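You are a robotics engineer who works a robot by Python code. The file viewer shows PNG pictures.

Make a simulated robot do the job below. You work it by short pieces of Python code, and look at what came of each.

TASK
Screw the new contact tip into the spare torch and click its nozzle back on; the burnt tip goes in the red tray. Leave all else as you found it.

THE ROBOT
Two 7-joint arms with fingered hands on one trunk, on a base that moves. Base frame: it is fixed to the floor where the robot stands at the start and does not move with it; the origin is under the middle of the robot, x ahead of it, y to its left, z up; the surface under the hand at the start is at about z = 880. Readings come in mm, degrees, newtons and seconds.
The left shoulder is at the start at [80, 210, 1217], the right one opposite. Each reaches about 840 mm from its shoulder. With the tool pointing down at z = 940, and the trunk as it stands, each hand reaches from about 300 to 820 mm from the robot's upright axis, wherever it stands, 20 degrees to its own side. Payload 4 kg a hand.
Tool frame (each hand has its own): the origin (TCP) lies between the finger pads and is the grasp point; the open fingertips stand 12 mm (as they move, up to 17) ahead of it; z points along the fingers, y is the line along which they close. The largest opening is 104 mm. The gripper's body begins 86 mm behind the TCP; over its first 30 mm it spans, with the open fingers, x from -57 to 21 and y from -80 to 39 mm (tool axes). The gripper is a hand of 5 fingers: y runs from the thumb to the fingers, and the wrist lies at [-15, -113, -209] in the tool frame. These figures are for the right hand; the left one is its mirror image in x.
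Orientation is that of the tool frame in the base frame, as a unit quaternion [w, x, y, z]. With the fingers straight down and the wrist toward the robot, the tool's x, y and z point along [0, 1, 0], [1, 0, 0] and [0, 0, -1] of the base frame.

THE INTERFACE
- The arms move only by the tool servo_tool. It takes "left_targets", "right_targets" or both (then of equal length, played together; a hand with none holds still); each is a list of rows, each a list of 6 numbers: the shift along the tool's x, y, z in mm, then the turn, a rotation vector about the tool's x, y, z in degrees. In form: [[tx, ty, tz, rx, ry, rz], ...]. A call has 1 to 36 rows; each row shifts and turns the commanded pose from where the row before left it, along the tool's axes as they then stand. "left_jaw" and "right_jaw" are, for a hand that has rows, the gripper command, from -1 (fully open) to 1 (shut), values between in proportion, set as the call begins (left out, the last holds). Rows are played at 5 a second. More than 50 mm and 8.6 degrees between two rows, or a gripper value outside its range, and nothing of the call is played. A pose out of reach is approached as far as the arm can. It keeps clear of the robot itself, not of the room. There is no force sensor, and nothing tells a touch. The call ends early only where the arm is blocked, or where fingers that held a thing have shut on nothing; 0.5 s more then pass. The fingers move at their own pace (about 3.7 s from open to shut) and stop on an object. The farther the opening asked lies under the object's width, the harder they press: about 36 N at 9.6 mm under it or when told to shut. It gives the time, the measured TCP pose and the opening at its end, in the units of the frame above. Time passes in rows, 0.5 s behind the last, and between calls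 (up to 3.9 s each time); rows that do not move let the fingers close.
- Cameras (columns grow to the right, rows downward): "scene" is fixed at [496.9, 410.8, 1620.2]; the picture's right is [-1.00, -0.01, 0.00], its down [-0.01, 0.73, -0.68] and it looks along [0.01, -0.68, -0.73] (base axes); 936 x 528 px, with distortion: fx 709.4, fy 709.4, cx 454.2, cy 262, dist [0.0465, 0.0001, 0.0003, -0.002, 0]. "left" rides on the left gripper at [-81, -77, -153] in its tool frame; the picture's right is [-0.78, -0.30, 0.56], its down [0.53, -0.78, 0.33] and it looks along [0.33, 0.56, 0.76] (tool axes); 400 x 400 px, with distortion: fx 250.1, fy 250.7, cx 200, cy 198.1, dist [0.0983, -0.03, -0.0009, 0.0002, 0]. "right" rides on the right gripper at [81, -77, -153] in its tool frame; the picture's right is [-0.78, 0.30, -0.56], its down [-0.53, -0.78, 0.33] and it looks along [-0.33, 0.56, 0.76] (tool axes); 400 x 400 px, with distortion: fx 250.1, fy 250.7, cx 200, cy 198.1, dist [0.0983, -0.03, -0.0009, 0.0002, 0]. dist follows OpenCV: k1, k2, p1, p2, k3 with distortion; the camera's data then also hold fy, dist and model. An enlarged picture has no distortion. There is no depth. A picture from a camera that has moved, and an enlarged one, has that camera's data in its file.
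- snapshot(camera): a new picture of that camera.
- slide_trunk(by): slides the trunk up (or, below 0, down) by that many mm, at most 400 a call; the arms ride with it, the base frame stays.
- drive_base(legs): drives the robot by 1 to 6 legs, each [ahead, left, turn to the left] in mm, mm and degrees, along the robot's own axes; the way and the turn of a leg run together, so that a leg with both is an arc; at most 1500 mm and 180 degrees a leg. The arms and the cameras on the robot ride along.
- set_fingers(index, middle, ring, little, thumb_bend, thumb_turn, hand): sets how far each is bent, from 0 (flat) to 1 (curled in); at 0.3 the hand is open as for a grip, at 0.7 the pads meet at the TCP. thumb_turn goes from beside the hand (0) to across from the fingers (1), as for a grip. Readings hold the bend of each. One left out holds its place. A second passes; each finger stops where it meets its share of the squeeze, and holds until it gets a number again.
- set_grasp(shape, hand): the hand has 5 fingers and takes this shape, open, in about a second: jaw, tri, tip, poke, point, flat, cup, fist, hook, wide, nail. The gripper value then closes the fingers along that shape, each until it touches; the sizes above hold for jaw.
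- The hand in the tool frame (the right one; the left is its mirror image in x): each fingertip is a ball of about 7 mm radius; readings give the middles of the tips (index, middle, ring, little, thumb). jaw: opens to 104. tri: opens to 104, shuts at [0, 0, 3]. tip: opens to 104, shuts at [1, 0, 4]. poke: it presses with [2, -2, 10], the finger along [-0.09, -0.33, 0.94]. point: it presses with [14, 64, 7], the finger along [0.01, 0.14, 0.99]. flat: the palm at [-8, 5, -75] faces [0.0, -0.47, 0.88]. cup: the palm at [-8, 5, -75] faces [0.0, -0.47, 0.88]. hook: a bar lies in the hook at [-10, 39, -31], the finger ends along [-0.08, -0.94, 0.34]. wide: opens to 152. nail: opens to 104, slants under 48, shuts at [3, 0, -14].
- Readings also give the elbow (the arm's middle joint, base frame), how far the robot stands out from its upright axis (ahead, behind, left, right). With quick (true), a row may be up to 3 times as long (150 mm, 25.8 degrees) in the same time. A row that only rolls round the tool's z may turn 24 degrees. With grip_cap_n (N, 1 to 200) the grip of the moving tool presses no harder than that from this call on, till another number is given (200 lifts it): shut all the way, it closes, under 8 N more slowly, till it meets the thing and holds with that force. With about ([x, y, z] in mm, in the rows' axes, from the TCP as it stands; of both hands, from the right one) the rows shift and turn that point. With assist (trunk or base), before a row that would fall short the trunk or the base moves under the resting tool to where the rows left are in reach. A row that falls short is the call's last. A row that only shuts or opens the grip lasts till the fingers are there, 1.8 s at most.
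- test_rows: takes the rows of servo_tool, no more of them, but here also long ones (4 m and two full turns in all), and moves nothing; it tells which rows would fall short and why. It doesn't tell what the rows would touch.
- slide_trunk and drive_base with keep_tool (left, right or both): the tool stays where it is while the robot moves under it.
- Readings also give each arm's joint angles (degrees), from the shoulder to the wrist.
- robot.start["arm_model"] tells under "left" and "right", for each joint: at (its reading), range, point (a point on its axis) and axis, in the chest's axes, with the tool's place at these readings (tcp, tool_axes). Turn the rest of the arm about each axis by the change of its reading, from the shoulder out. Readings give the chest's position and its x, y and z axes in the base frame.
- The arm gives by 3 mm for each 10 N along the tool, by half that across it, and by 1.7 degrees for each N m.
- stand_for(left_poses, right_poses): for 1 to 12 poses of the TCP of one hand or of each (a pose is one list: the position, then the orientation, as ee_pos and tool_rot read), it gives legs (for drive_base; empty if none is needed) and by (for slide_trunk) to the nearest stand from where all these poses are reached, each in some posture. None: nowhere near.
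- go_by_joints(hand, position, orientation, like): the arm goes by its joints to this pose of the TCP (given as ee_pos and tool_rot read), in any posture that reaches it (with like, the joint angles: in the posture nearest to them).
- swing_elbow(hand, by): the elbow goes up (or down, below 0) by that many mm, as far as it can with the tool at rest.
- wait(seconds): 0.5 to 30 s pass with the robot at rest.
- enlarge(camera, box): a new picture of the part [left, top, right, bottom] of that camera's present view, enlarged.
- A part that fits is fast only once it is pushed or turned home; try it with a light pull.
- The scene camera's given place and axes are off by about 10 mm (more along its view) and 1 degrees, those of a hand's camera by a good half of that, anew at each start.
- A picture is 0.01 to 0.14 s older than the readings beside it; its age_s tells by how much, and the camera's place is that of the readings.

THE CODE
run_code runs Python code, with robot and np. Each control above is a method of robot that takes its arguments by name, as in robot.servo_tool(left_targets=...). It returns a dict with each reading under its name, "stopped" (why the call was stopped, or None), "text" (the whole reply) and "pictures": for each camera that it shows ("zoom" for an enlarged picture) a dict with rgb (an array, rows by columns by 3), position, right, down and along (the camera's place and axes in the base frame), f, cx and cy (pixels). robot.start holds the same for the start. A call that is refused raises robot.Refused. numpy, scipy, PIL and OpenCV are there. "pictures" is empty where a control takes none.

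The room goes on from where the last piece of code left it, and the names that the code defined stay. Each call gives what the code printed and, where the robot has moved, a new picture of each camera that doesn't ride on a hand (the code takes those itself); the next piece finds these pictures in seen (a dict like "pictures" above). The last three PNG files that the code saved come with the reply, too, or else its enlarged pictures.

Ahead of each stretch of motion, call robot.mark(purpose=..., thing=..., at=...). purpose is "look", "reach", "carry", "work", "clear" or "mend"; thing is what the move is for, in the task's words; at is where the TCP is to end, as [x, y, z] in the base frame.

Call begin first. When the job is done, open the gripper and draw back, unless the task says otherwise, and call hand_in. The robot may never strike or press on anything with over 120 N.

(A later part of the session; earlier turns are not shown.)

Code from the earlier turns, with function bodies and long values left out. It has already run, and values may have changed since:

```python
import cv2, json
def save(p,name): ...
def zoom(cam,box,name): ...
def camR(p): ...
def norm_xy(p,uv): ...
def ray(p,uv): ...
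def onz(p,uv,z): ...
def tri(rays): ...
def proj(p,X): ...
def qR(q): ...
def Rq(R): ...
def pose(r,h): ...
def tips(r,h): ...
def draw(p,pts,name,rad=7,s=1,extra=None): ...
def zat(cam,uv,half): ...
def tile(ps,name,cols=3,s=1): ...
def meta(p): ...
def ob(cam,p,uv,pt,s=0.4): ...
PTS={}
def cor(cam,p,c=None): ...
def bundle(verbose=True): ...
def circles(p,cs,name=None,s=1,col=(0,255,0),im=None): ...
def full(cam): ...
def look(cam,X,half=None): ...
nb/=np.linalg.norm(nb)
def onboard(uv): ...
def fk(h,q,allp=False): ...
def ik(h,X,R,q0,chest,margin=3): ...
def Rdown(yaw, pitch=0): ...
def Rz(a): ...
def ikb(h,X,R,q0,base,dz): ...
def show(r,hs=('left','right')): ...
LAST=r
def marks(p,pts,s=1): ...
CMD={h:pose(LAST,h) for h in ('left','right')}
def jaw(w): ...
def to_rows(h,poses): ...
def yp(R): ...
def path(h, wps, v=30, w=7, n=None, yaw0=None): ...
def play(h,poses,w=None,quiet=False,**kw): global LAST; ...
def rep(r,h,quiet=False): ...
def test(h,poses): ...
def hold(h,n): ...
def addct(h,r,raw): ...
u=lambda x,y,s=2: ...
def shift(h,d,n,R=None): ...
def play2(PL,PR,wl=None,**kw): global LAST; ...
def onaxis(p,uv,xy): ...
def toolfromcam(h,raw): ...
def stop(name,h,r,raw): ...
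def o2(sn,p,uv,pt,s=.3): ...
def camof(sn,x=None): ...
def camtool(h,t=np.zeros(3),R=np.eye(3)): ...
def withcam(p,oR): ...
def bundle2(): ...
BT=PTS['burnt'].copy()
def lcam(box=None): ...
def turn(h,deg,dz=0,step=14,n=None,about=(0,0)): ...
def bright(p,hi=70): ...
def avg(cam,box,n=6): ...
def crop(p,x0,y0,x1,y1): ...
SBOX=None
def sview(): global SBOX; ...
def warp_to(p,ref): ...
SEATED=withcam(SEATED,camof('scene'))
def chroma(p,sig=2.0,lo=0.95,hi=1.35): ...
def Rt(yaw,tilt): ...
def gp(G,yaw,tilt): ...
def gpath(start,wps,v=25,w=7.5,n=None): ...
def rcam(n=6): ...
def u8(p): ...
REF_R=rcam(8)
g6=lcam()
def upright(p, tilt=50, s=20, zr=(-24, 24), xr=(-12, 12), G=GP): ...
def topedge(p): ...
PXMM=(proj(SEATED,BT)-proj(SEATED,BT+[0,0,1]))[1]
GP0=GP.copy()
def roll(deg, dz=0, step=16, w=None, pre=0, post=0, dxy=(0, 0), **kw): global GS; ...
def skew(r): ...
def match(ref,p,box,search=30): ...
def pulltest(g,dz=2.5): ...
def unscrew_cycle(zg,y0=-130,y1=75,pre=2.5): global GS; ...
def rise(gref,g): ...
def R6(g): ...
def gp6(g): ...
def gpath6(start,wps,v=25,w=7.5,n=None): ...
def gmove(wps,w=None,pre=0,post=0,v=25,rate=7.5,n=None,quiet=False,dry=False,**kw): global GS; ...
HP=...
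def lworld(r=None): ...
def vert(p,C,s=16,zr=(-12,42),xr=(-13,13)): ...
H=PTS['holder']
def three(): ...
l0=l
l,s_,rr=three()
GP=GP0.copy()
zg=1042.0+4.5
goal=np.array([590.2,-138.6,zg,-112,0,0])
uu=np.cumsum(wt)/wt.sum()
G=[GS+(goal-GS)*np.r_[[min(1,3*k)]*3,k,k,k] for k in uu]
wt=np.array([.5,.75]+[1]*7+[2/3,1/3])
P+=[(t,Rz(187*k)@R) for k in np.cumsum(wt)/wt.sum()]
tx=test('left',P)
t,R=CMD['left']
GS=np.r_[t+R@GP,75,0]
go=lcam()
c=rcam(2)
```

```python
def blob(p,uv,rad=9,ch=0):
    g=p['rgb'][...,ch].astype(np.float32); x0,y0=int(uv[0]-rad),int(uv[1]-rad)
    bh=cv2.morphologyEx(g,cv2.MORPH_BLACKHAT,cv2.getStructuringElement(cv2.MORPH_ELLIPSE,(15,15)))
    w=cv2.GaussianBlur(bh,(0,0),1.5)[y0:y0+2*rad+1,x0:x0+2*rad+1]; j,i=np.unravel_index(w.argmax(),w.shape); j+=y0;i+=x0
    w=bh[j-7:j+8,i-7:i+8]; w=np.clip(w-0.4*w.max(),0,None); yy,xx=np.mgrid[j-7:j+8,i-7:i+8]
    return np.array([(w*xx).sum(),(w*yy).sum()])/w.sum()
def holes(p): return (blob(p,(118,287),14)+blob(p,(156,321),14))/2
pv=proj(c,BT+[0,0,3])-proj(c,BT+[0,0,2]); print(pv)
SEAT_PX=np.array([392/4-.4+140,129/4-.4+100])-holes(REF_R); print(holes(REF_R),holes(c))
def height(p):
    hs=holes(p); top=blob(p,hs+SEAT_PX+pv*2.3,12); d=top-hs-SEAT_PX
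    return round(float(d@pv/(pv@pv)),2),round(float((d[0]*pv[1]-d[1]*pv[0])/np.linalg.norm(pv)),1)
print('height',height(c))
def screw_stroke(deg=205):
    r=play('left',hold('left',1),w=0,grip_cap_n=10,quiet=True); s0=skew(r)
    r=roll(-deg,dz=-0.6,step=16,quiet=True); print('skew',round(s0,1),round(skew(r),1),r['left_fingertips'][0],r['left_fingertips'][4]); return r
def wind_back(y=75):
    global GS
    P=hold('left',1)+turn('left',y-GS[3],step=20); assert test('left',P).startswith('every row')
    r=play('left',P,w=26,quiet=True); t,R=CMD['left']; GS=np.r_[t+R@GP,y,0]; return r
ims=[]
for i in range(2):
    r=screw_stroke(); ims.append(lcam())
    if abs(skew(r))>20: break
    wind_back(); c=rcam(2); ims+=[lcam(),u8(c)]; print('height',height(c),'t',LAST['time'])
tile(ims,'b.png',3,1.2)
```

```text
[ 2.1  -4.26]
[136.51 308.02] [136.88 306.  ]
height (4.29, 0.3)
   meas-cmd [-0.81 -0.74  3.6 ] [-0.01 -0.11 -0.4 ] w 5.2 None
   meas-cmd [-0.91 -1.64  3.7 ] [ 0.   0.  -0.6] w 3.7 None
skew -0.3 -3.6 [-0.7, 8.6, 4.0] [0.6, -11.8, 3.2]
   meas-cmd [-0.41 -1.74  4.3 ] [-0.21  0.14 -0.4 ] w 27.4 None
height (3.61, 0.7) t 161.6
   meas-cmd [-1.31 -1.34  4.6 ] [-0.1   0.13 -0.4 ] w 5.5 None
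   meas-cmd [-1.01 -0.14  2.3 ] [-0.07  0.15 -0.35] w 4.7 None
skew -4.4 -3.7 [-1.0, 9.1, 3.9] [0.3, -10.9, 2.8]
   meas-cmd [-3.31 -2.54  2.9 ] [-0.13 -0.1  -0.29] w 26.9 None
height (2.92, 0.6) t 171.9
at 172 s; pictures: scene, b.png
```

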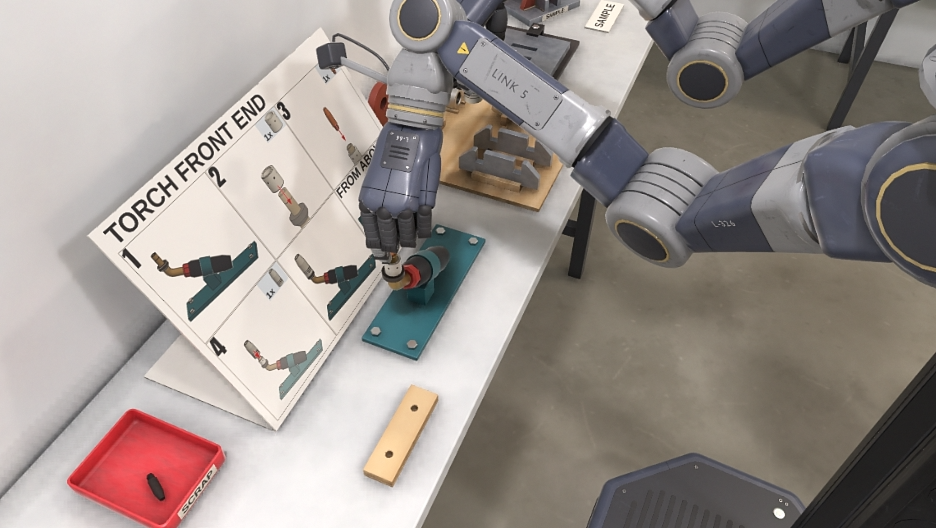

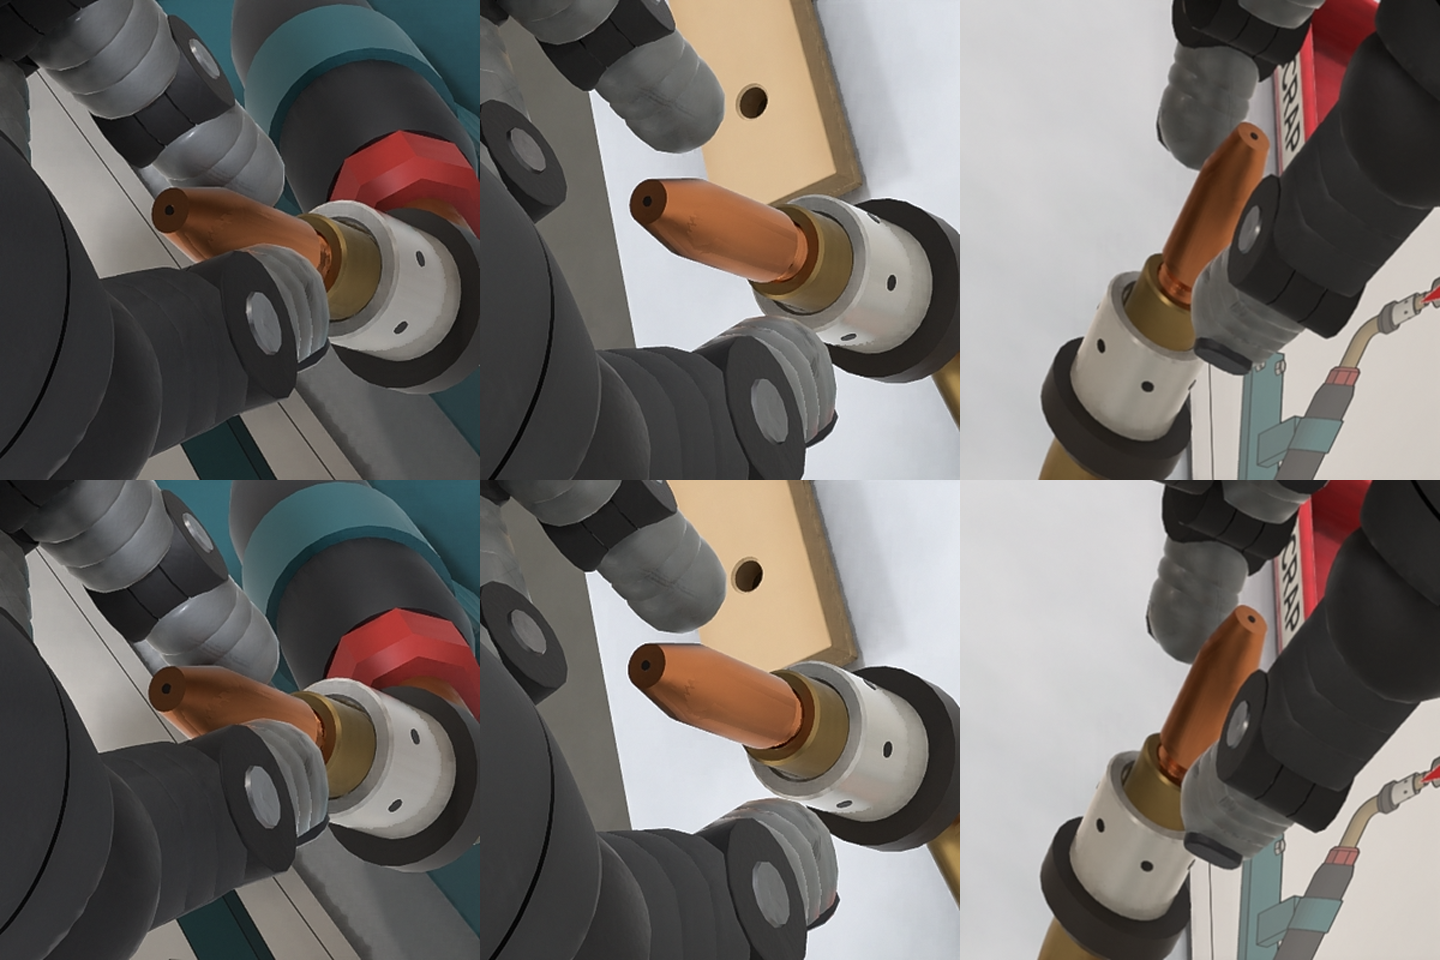

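```python
ims=[]
for i in range(3):
    r=screw_stroke(); ims.append(lcam())
    if abs(skew(r))>20: break
    wind_back(); c=rcam(2); ims+=[lcam(),u8(c)]; print('height',height(c),'t',LAST['time'])
tile(ims,'b.png',3,1.0); show(LAST)
```

```text
meas-cmd [-3.01 -1.54  2.1 ] [-0.11  0.01 -0.17] w 5.1 None
   meas-cmd [-1.81 -1.44  3.2 ] [-0.22  0.08 -0.35] w 4.2 None
skew -5.3 1.4 [-1.1, 9.2, 3.8] [-1.6, -11.2, 2.5]
   meas-cmd [-1.11 -1.74  2.3 ] [-0.47 -0.05 -0.4 ] w 24.4 None
height (2.21, 0.5) t 182.4
   meas-cmd [-1.41 -0.04  2.  ] [-0.47 -0.05 -0.4 ] w 3.0 None
   meas-cmd [-2.21 -0.84  2.2 ] [-0.15 -0.07 -0.5 ] w 3.3 None
skew -2.7 -2.7 [-1.0, 9.2, 5.4] [-0.1, -9.7, 3.6]
   meas-cmd [ 0.19 -0.84  2.4 ] [ 0.11 -0.01 -0.17] w 25.1 None
height (1.56, 0.7) t 191.8
   meas-cmd [-1.21  0.06  2.5 ] [ 0.11 -0.01 -0.29] w 3.7 None
   meas-cmd [-1.91 -1.84  2.3 ] [-0.03  0.25 -0.24] w 3.6 None
skew -5.1 -4.3 [-1.0, 8.1, 4.1] [0.4, -10.5, 2.4]
   meas-cmd [-1.81 -1.54  2.1 ] [0.14 0.21 0.05] w 27.2 None
height (0.83, 0.6) t 201.4
t 201.4 stopped None base [34.7, -56.9, -25.5] chest [37.4, -59.5, 1344.7]
left [ 588.2 -140.6 1048.3] yaw 75.05 z [-0.21  0.14] w 27.2 tip q [-32.9, 51.8, 27.1, 61.6, -61.6, -115.8, 92.8]
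   tips [[0.1, 20.2, 4.5], [8.8, -3.7, -47.6], [25.2, -7.4, -54.5], [35.6, -9.0, -62.3], [-0.1, -20.7, 3.4]] [0.59, 0.93, 0.95, 0.96, 0.6, 1.0]
right [ 498.1 -391.  1100.1] yaw 39.84 z [0. 0.] w 14.6 tri q [5.7, 47.7, -8.8, 76.7, 40.2, -101.3, -47.7]
   tips [[10.3, 14.8, 5.0], [-7.6, 15.7, 4.4], [-26.7, -3.6, -66.1], [-36.6, -5.4, -70.0], [0.9, -18.4, 2.2]] [0.63, 0.63, 1.0, 1.0, 0.63, 1.0]
at 201 s; pictures: scene, b.png
```

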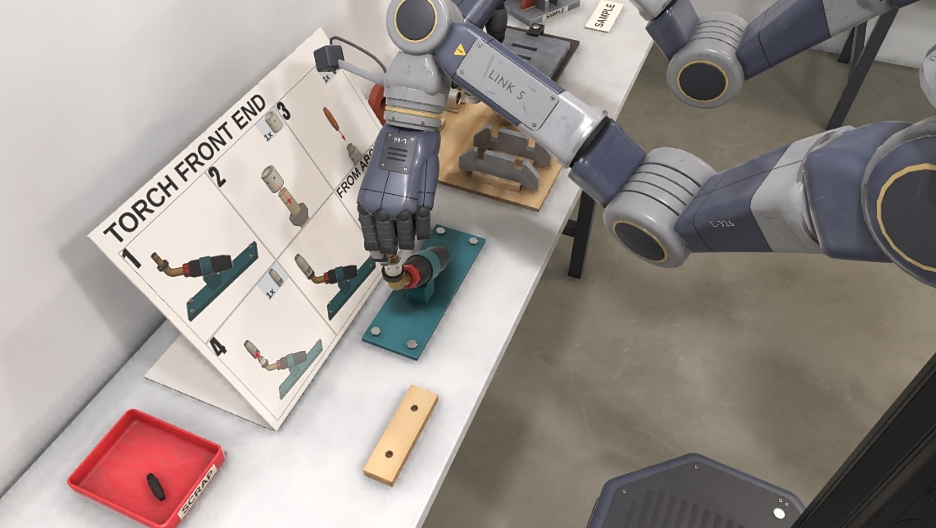

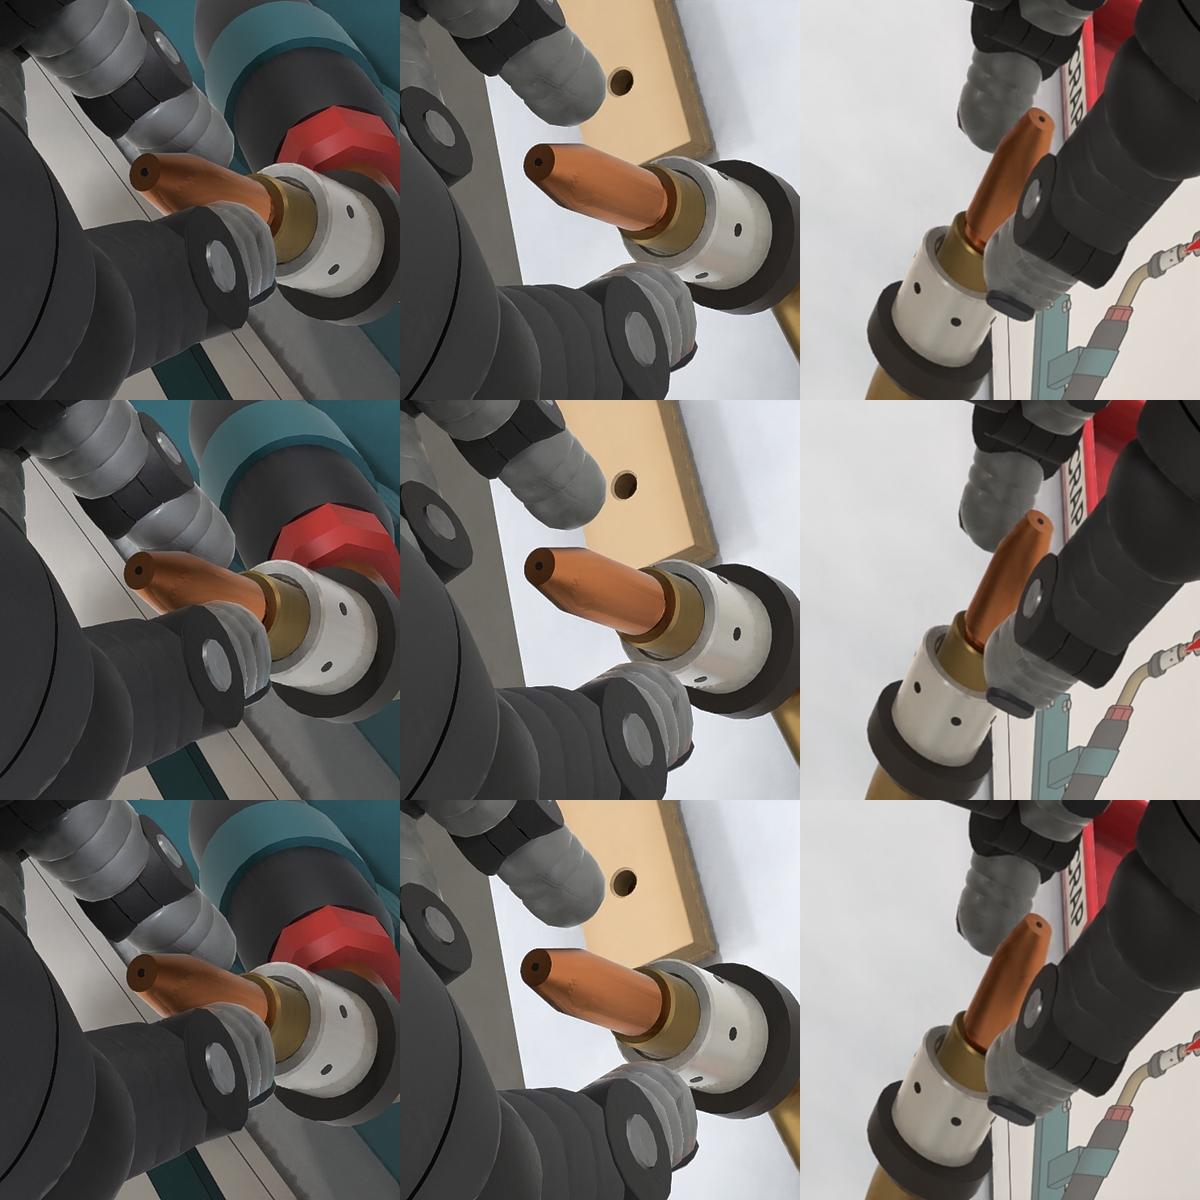

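```python
r=screw_stroke(200); g=lcam(); print(GS)
r=play('left',hold('left',1),w=26,quiet=True)
GC=np.array([590.5,-138.4,1041.4])
r=gmove([[*GC,-14,50,0]],post=1)
l,s_,rr=three(); LO=(l,s_)
print('rise in scene',(topedge(SEATED)-topedge(dict(rgb=s_['rgb'][...,2:3].repeat(3,2))))/PXMM)
draw(s_,tips(r,'left'),'a.png'); tile([upright(lcam(),s=16)],'c.png',1)
```

```text
meas-cmd [-1.21 -0.44  2.2 ] [ 0.01  0.11 -0.06] w 4.5 None
   meas-cmd [-0.71 -1.54  1.9 ] [-0.11  0.03 -0.28] w 4.2 None
skew -4.9 -1.4 [-1.8, 9.8, 4.5] [-1.3, -10.1, 2.7]
[ 590.3  -138.65 1042.9  -125.      0.  ]
   meas-cmd [-0.31  0.36  3.9 ] [ 0.    0.   -0.02] w 27.3 None
t 212.9 stopped None base [34.7, -56.9, -25.5] chest [35.2, -59.5, 1344.5]
left [ 588.4 -140.6 1046.7] yaw -14.17 z [10.86 42.37] w 27.4 tip q [-23.3, 34.2, -10.8, 73.7, -54.0, -99.3, 12.5]
   tips [[0.0, 21.3, 4.6], [8.7, -3.9, -46.2], [24.9, -7.7, -55.9], [35.8, -8.1, -61.9], [-0.2, -20.7, 2.7]] [0.6, 0.93, 0.95, 0.96, 0.6, 1.0]
   meas-cmd [-2.08 -0.07  3.56] [-0.29 -0.17 -0.17] w 27.4 None
[array([ 0.77, -0.64]), array([-0.99, -0.15]), array([ 0.75, -0.66])]
rise in scene 0.2786472764958924
at 213 s; pictures: scene, b.png, a.png, c.png
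```

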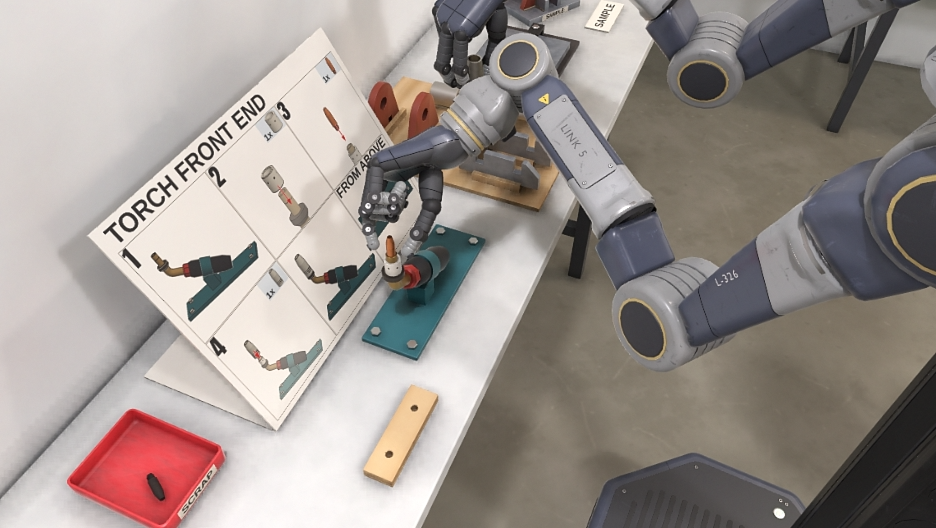

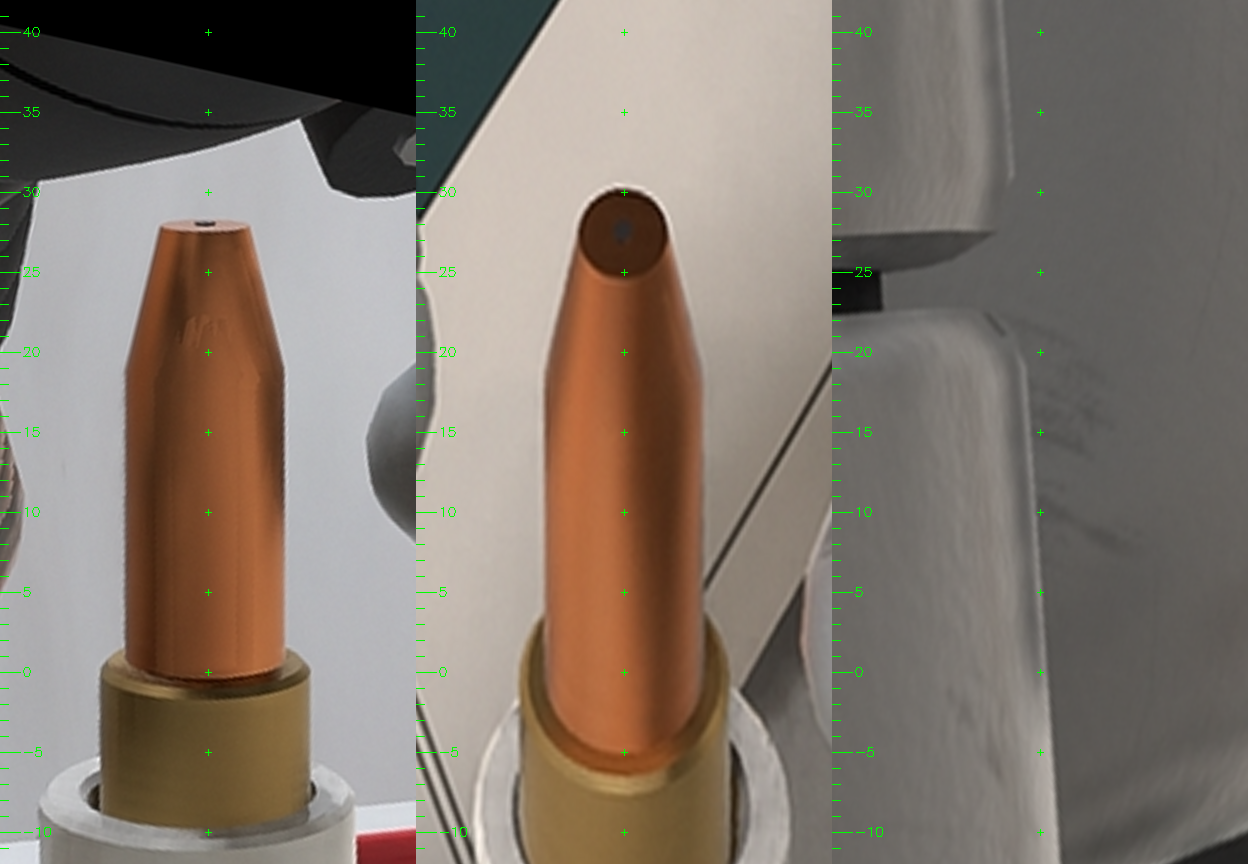

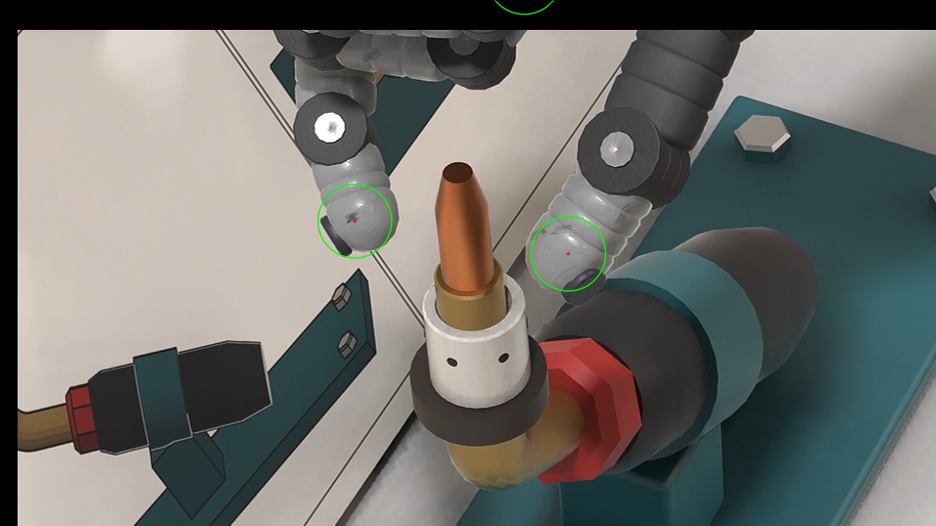

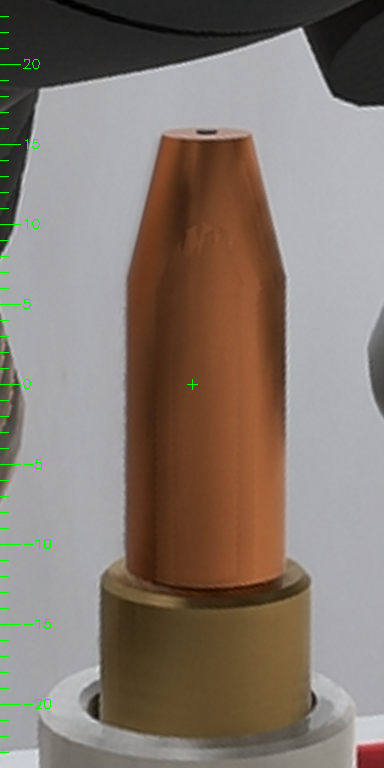

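```python
GC=GC+[0.3,-0.6,-0.8]
r=gmove([[*GC,-14,50,0]],w=0,n=1,post=5,grip_cap_n=25); T0=lcam()
r=gmove([[*GC,-84,50,0]],rate=6); T1_=lcam()
tile([upright(p,s=20,zr=(-18,19),xr=(-11,11)) for p in (g6,T0,T1_)],'b.png',3)
```

```text
t 215.7 stopped None base [34.7, -56.9, -25.5] chest [35.4, -59.5, 1344.5]
left [ 589.4 -142.1 1045.5] yaw -14.28 z [10.85 42.41] w 3.6 tip q [-23.3, 34.3, -10.8, 73.4, -53.9, -99.0, 12.7]
   tips [[-0.8, 7.2, 3.6], [7.5, -3.1, -57.2], [24.4, -5.2, -64.9], [36.7, -5.4, -69.7], [0.3, -11.7, 3.0]] [0.7, 1.0, 1.0, 1.0, 0.67, 1.0]
   meas-cmd [-1.38 -0.97  3.16] [-0.2  -0.04 -0.28] w 3.6 None
t 218.7 stopped None base [34.7, -56.9, -25.5] chest [35.0, -59.2, 1344.4]
left [ 586.9 -139.  1046.1] yaw -83.84 z [43.48  4.48] w 4.0 tip q [0.9, 5.0, -7.2, 110.8, 7.7, -56.7, -70.1]
   tips [[-2.0, 7.8, 4.1], [7.8, -1.1, -58.5], [25.0, -4.5, -65.6], [36.7, -5.4, -69.7], [-0.9, -9.6, 2.3]] [0.69, 1.0, 1.0, 1.0, 0.67, 1.0]
   meas-cmd [-1.9   0.71  3.76] [-0.36  0.24  0.16] w 4.0 None
at 219 s; pictures: scene, b.png
```

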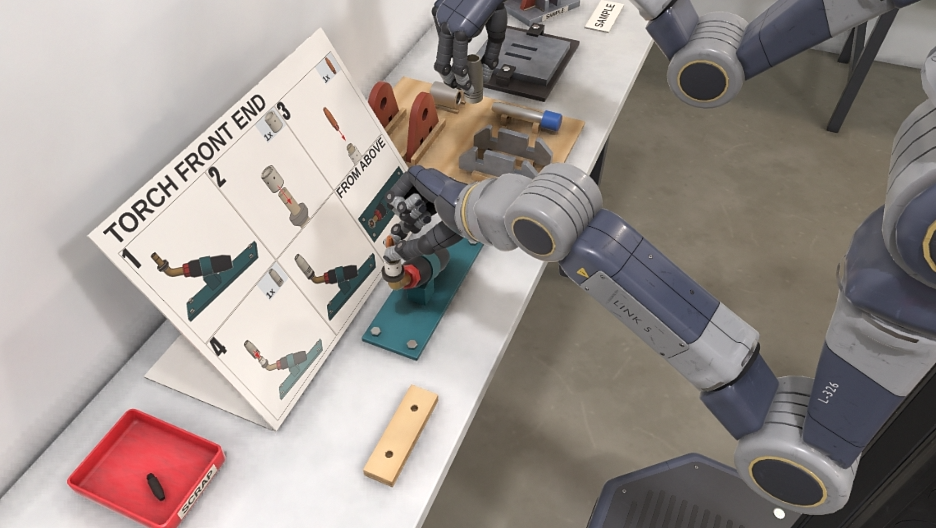

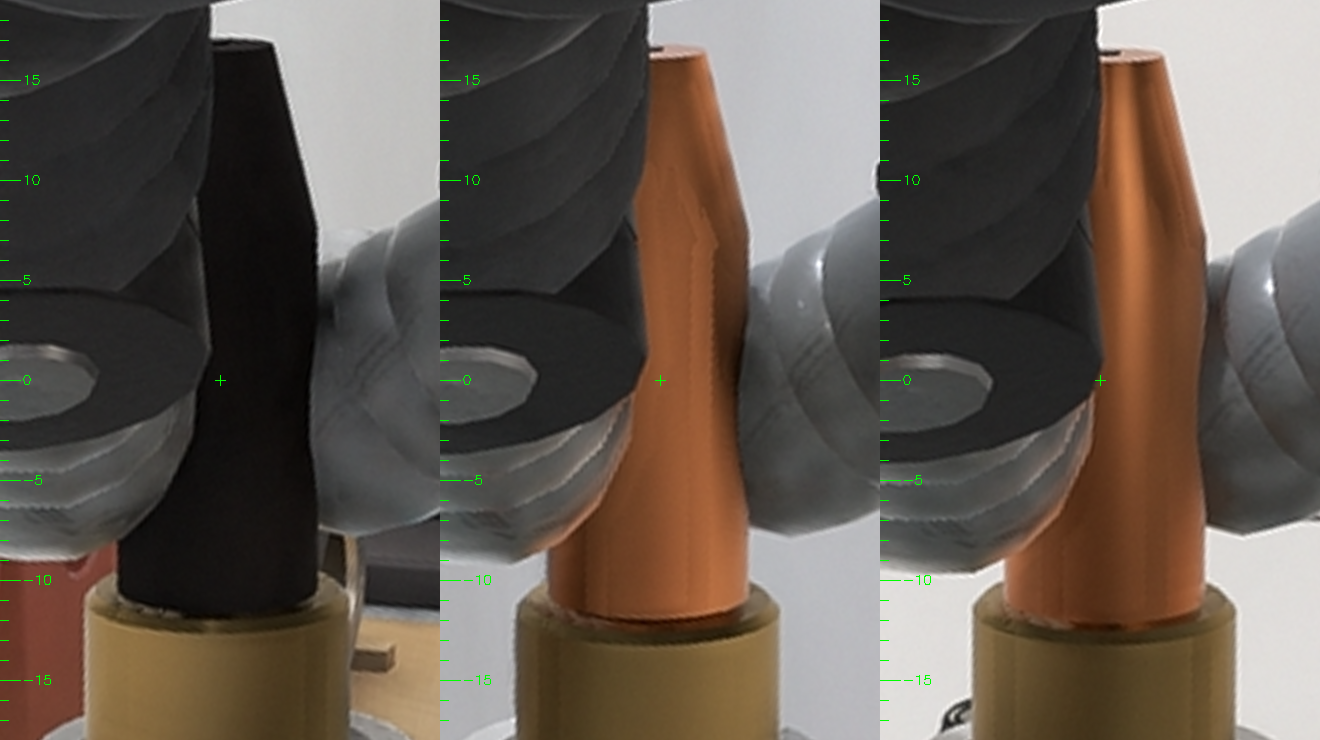

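```python
r=gmove([[*GC,-124,50,0]],rate=5); T2_=lcam()
tile([upright(p,s=20,zr=(-18,19),xr=(-11,11)) for p in (T0,T1_,T2_)],'b.png',3)
tile([T0,T1_,T2_],'a.png',3,1.3)
```

```text
t 221.2 stopped None base [34.7, -56.9, -25.5] chest [35.2, -59.0, 1344.5]
left [ 588.9 -136.9 1045.4] yaw -123.92 z [ 36.54 -24.59] w 4.0 tip q [15.7, 16.8, -0.2, 97.2, 53.5, -85.5, -122.0]
   tips [[-1.9, 8.7, 3.9], [7.8, -1.1, -58.5], [25.0, -4.5, -65.6], [36.7, -5.4, -69.7], [-2.0, -8.8, 2.1]] [0.67, 1.0, 1.0, 1.0, 0.68, 1.0]
   meas-cmd [0.09 1.36 3.06] [-0.15 -0.19  0.08] w 4.0 None
at 221 s; pictures: scene, b.png, a.png
```

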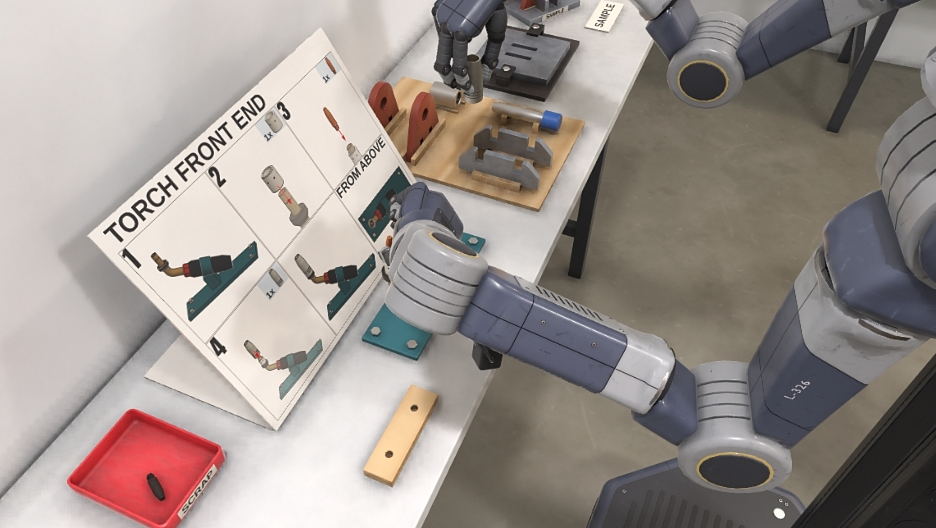

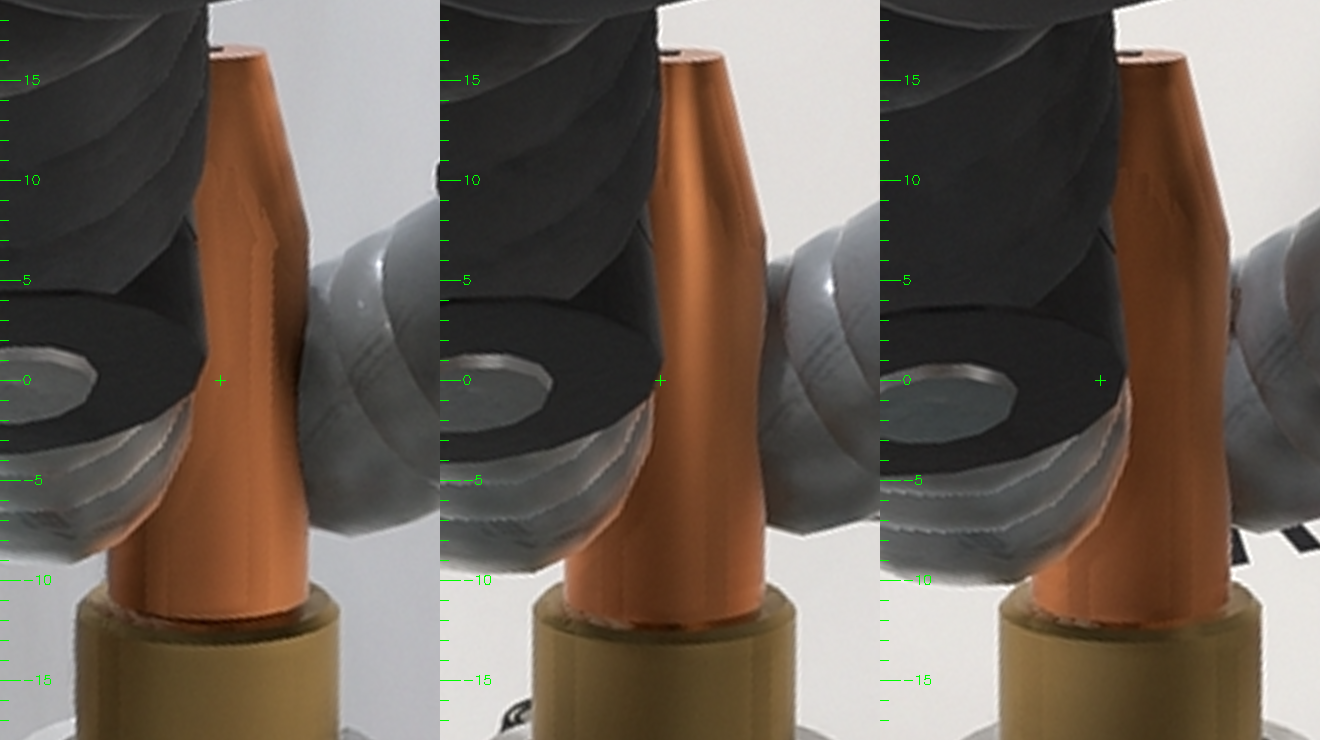

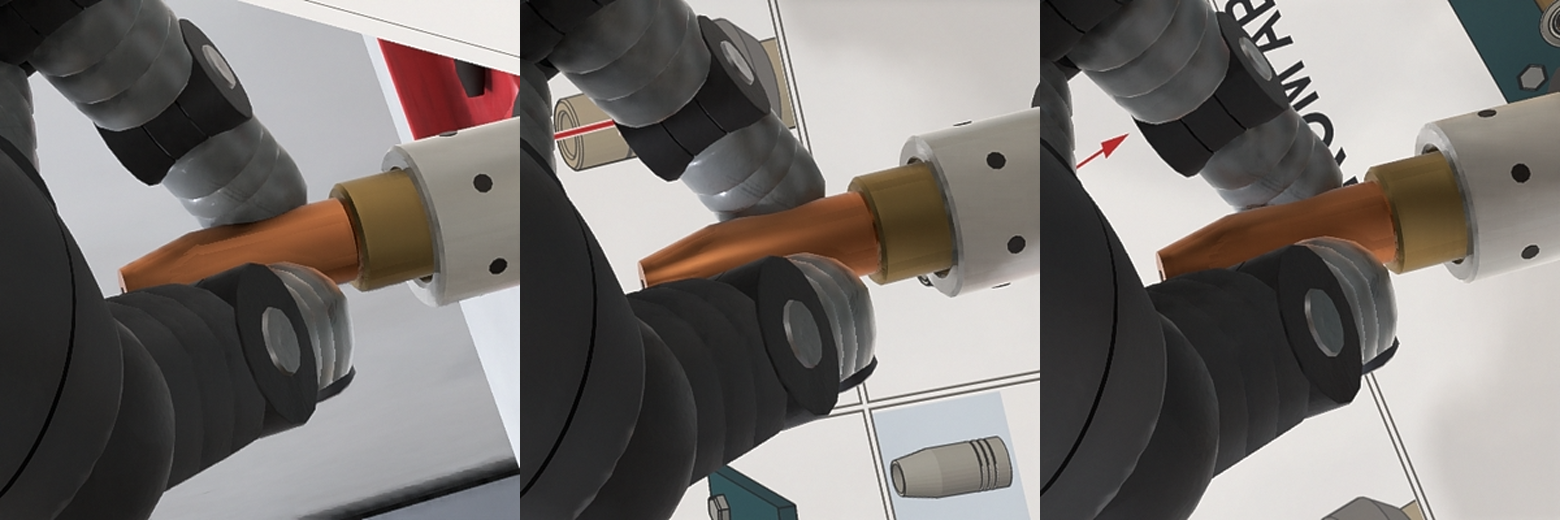

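```python
r=gmove([[590.7,-138.4,GC[2],-160,50,0]],rate=5,grip_cap_n=30); T3_=lcam(); c=rcam(8)
tile([upright(p,s=20,zr=(-18,19),xr=(-9,10)) for p in (g6,T1_,T2_,T3_)],'b.png',4)
hs=holes(c); top=blob(c,hs+SEAT_PX,9); d=top-hs-SEAT_PX; print('height',d@pv/(pv@pv),d)
tile([crop(u8(p),110,110,290,340) for p in (REF_R,c)],'a.png',2,4)
```

```text
t 223.7 stopped None base [34.7, -56.9, -25.5] chest [35.8, -56.6, 1344.3]
left [ 586.9 -130.3 1044.8] yaw -160.34 z [ 14.47 -41.29] w 2.9 tip q [23.5, 37.4, -7.7, 67.8, 67.1, -111.1, -147.4]
   tips [[-1.9, 4.7, 2.0], [7.8, -1.1, -58.5], [25.0, -4.5, -65.6], [36.7, -5.4, -69.7], [-0.4, -3.1, 0.1]] [0.71, 1.0, 1.0, 1.0, 0.7, 1.0]
   meas-cmd [-2.62  6.33  2.46] [ 0.06  0.46 -0.34] w 2.9 None
height -0.2944498321480585 [-0.24  1.44]
at 224 s; pictures: scene, b.png, a.png
```

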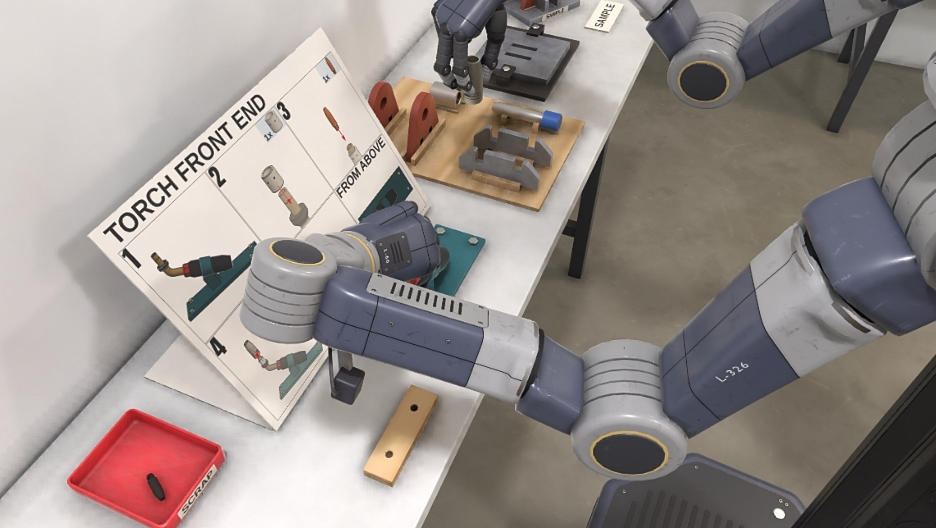

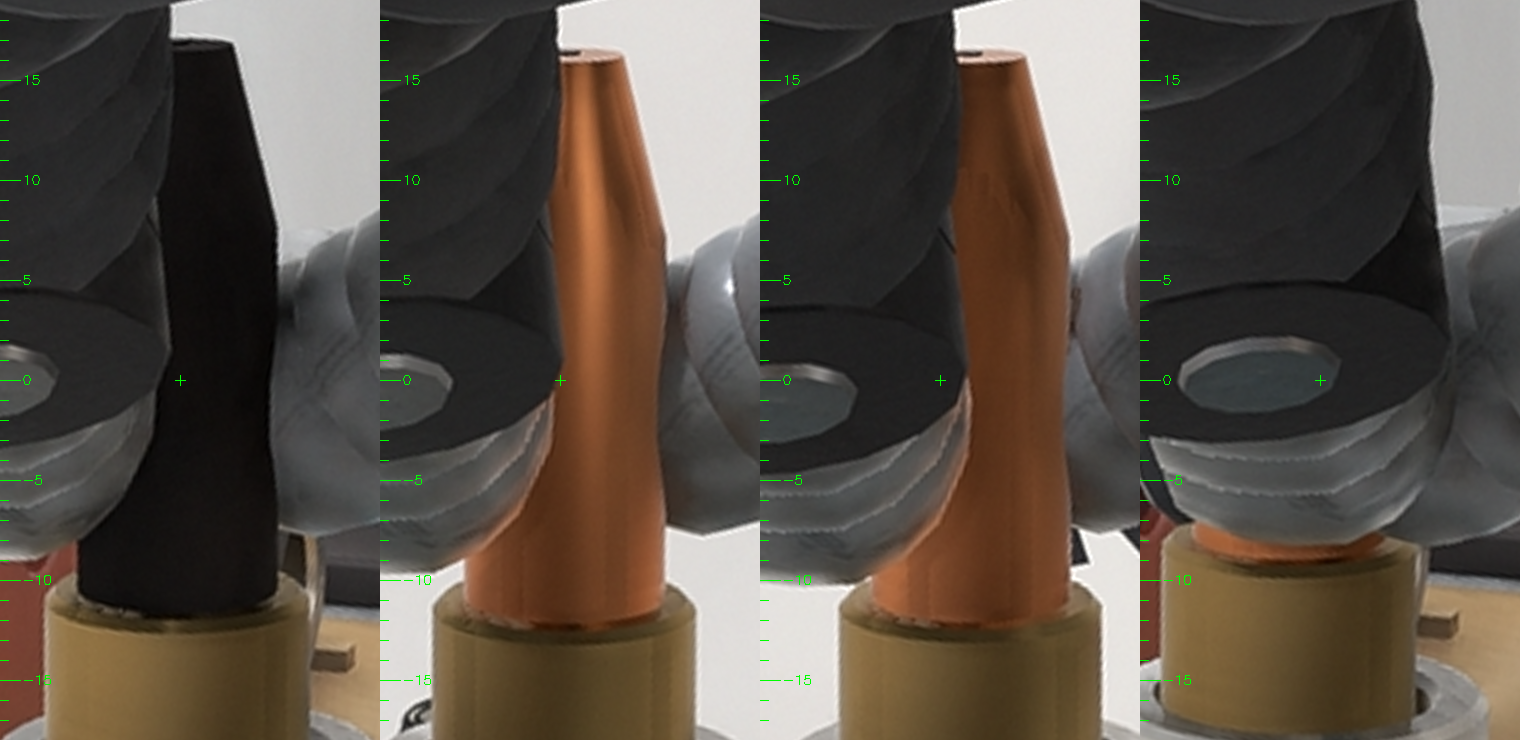

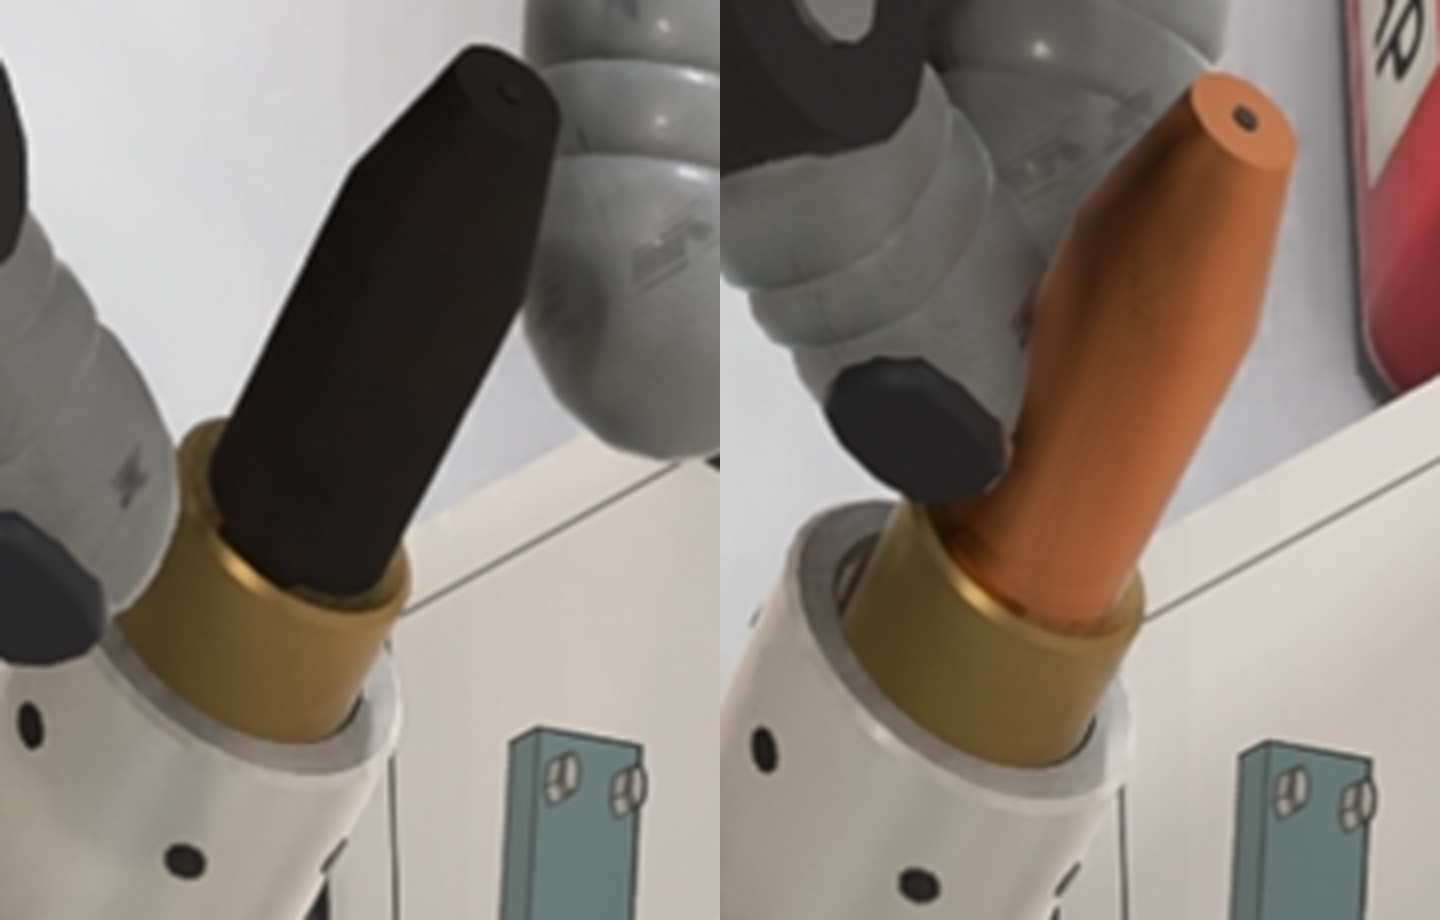

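```python
robot.mark(purpose='clear',thing='new contact tip',at=[560,215,1100])
ub=np.array([np.cos(np.radians(105)),np.sin(np.radians(105)),0])
WP=[[*(GS[:3]+ub*25+[0,0,4]),-160,50,0],[560,-10,1085,-120,35,0],[530,225,1075,-20,0,0]]
G=gmove(WP,dry=True); print(G[:4])
for k,v in HP.items():
    X=np.array([gp6(g)[0]+gp6(g)[1]@v for g in G]); print(k,'board',((X-PTS['fc'])@nb).min().round(),X[:,1].max().round())
r=gmove(WP)
aa=warp_to(cor('scene',avg('scene',SBOX,8)),SEATED); c=rcam(8)
blue=lambda p: dict(rgb=p['rgb'][...,2:3].repeat(3,2))
print('height vs old tip',(topedge(blue(SEATED))-topedge(blue(aa)))/PXMM,'before tightening',(topedge(blue(SEATED))-topedge(blue(LO[1])))/PXMM)
tile([crop(u8(p),420,150,520,320) for p in (SEATED,LO[1],aa)],'b.png',3,5)
tile([crop(u8(p),110,110,290,340) for p in (REF_R,c)],'a.png',2,4)
TIGHT=aa
```

```text
24 every row is in reach
left fingertips at the last pose, as now bent (base frame): [[535.0, 222.0, 1077.0], [532.0, 234.0, 1137.0], [536.0, 250.0, 1145.0], [538.0, 262.0, 1149.0], [528.0, 225.0, 1079.0]]
[[ 588.58 -130.63 1041.71 -160.     50.      0.  ]
 [ 584.45 -115.13 1044.41 -160.     50.      0.  ]
 [ 578.74  -92.57 1051.62 -157.49   49.05    0.  ]
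 [ 573.67  -72.59 1061.16 -151.02   46.59    0.  ]]
cam board 208.0 175.0
wrist board 228.0 278.0
kn board 189.0 204.0
mcp board 207.0 202.0
lit board 187.0 262.0
palm board 191.0 219.0
t 229.7 stopped None base [34.7, -56.9, -25.5] chest [36.4, -58.3, 1345.2]
left [ 532.5  227.  1080.9] yaw -20.04 z [ 0.07 -0.09] w 9.9 tip q [66.1, 23.0, -3.2, 112.7, 34.2, -109.7, -38.2]
   tips [[-5.7, -4.5, -2.2], [8.4, -2.4, -59.1], [25.0, -4.5, -65.6], [37.0, -6.1, -70.5], [4.0, 4.0, -2.0]] [0.74, 1.0, 1.0, 1.0, 0.77, 1.0]
   meas-cmd [2.03 2.17 3.2 ] [-0.09 -0.07 -0.04] w 9.9 None
height vs old tip 0.0008146186685905469 before tightening 0.2763763295872688
at 230 s; pictures: scene, b.png, a.png
```

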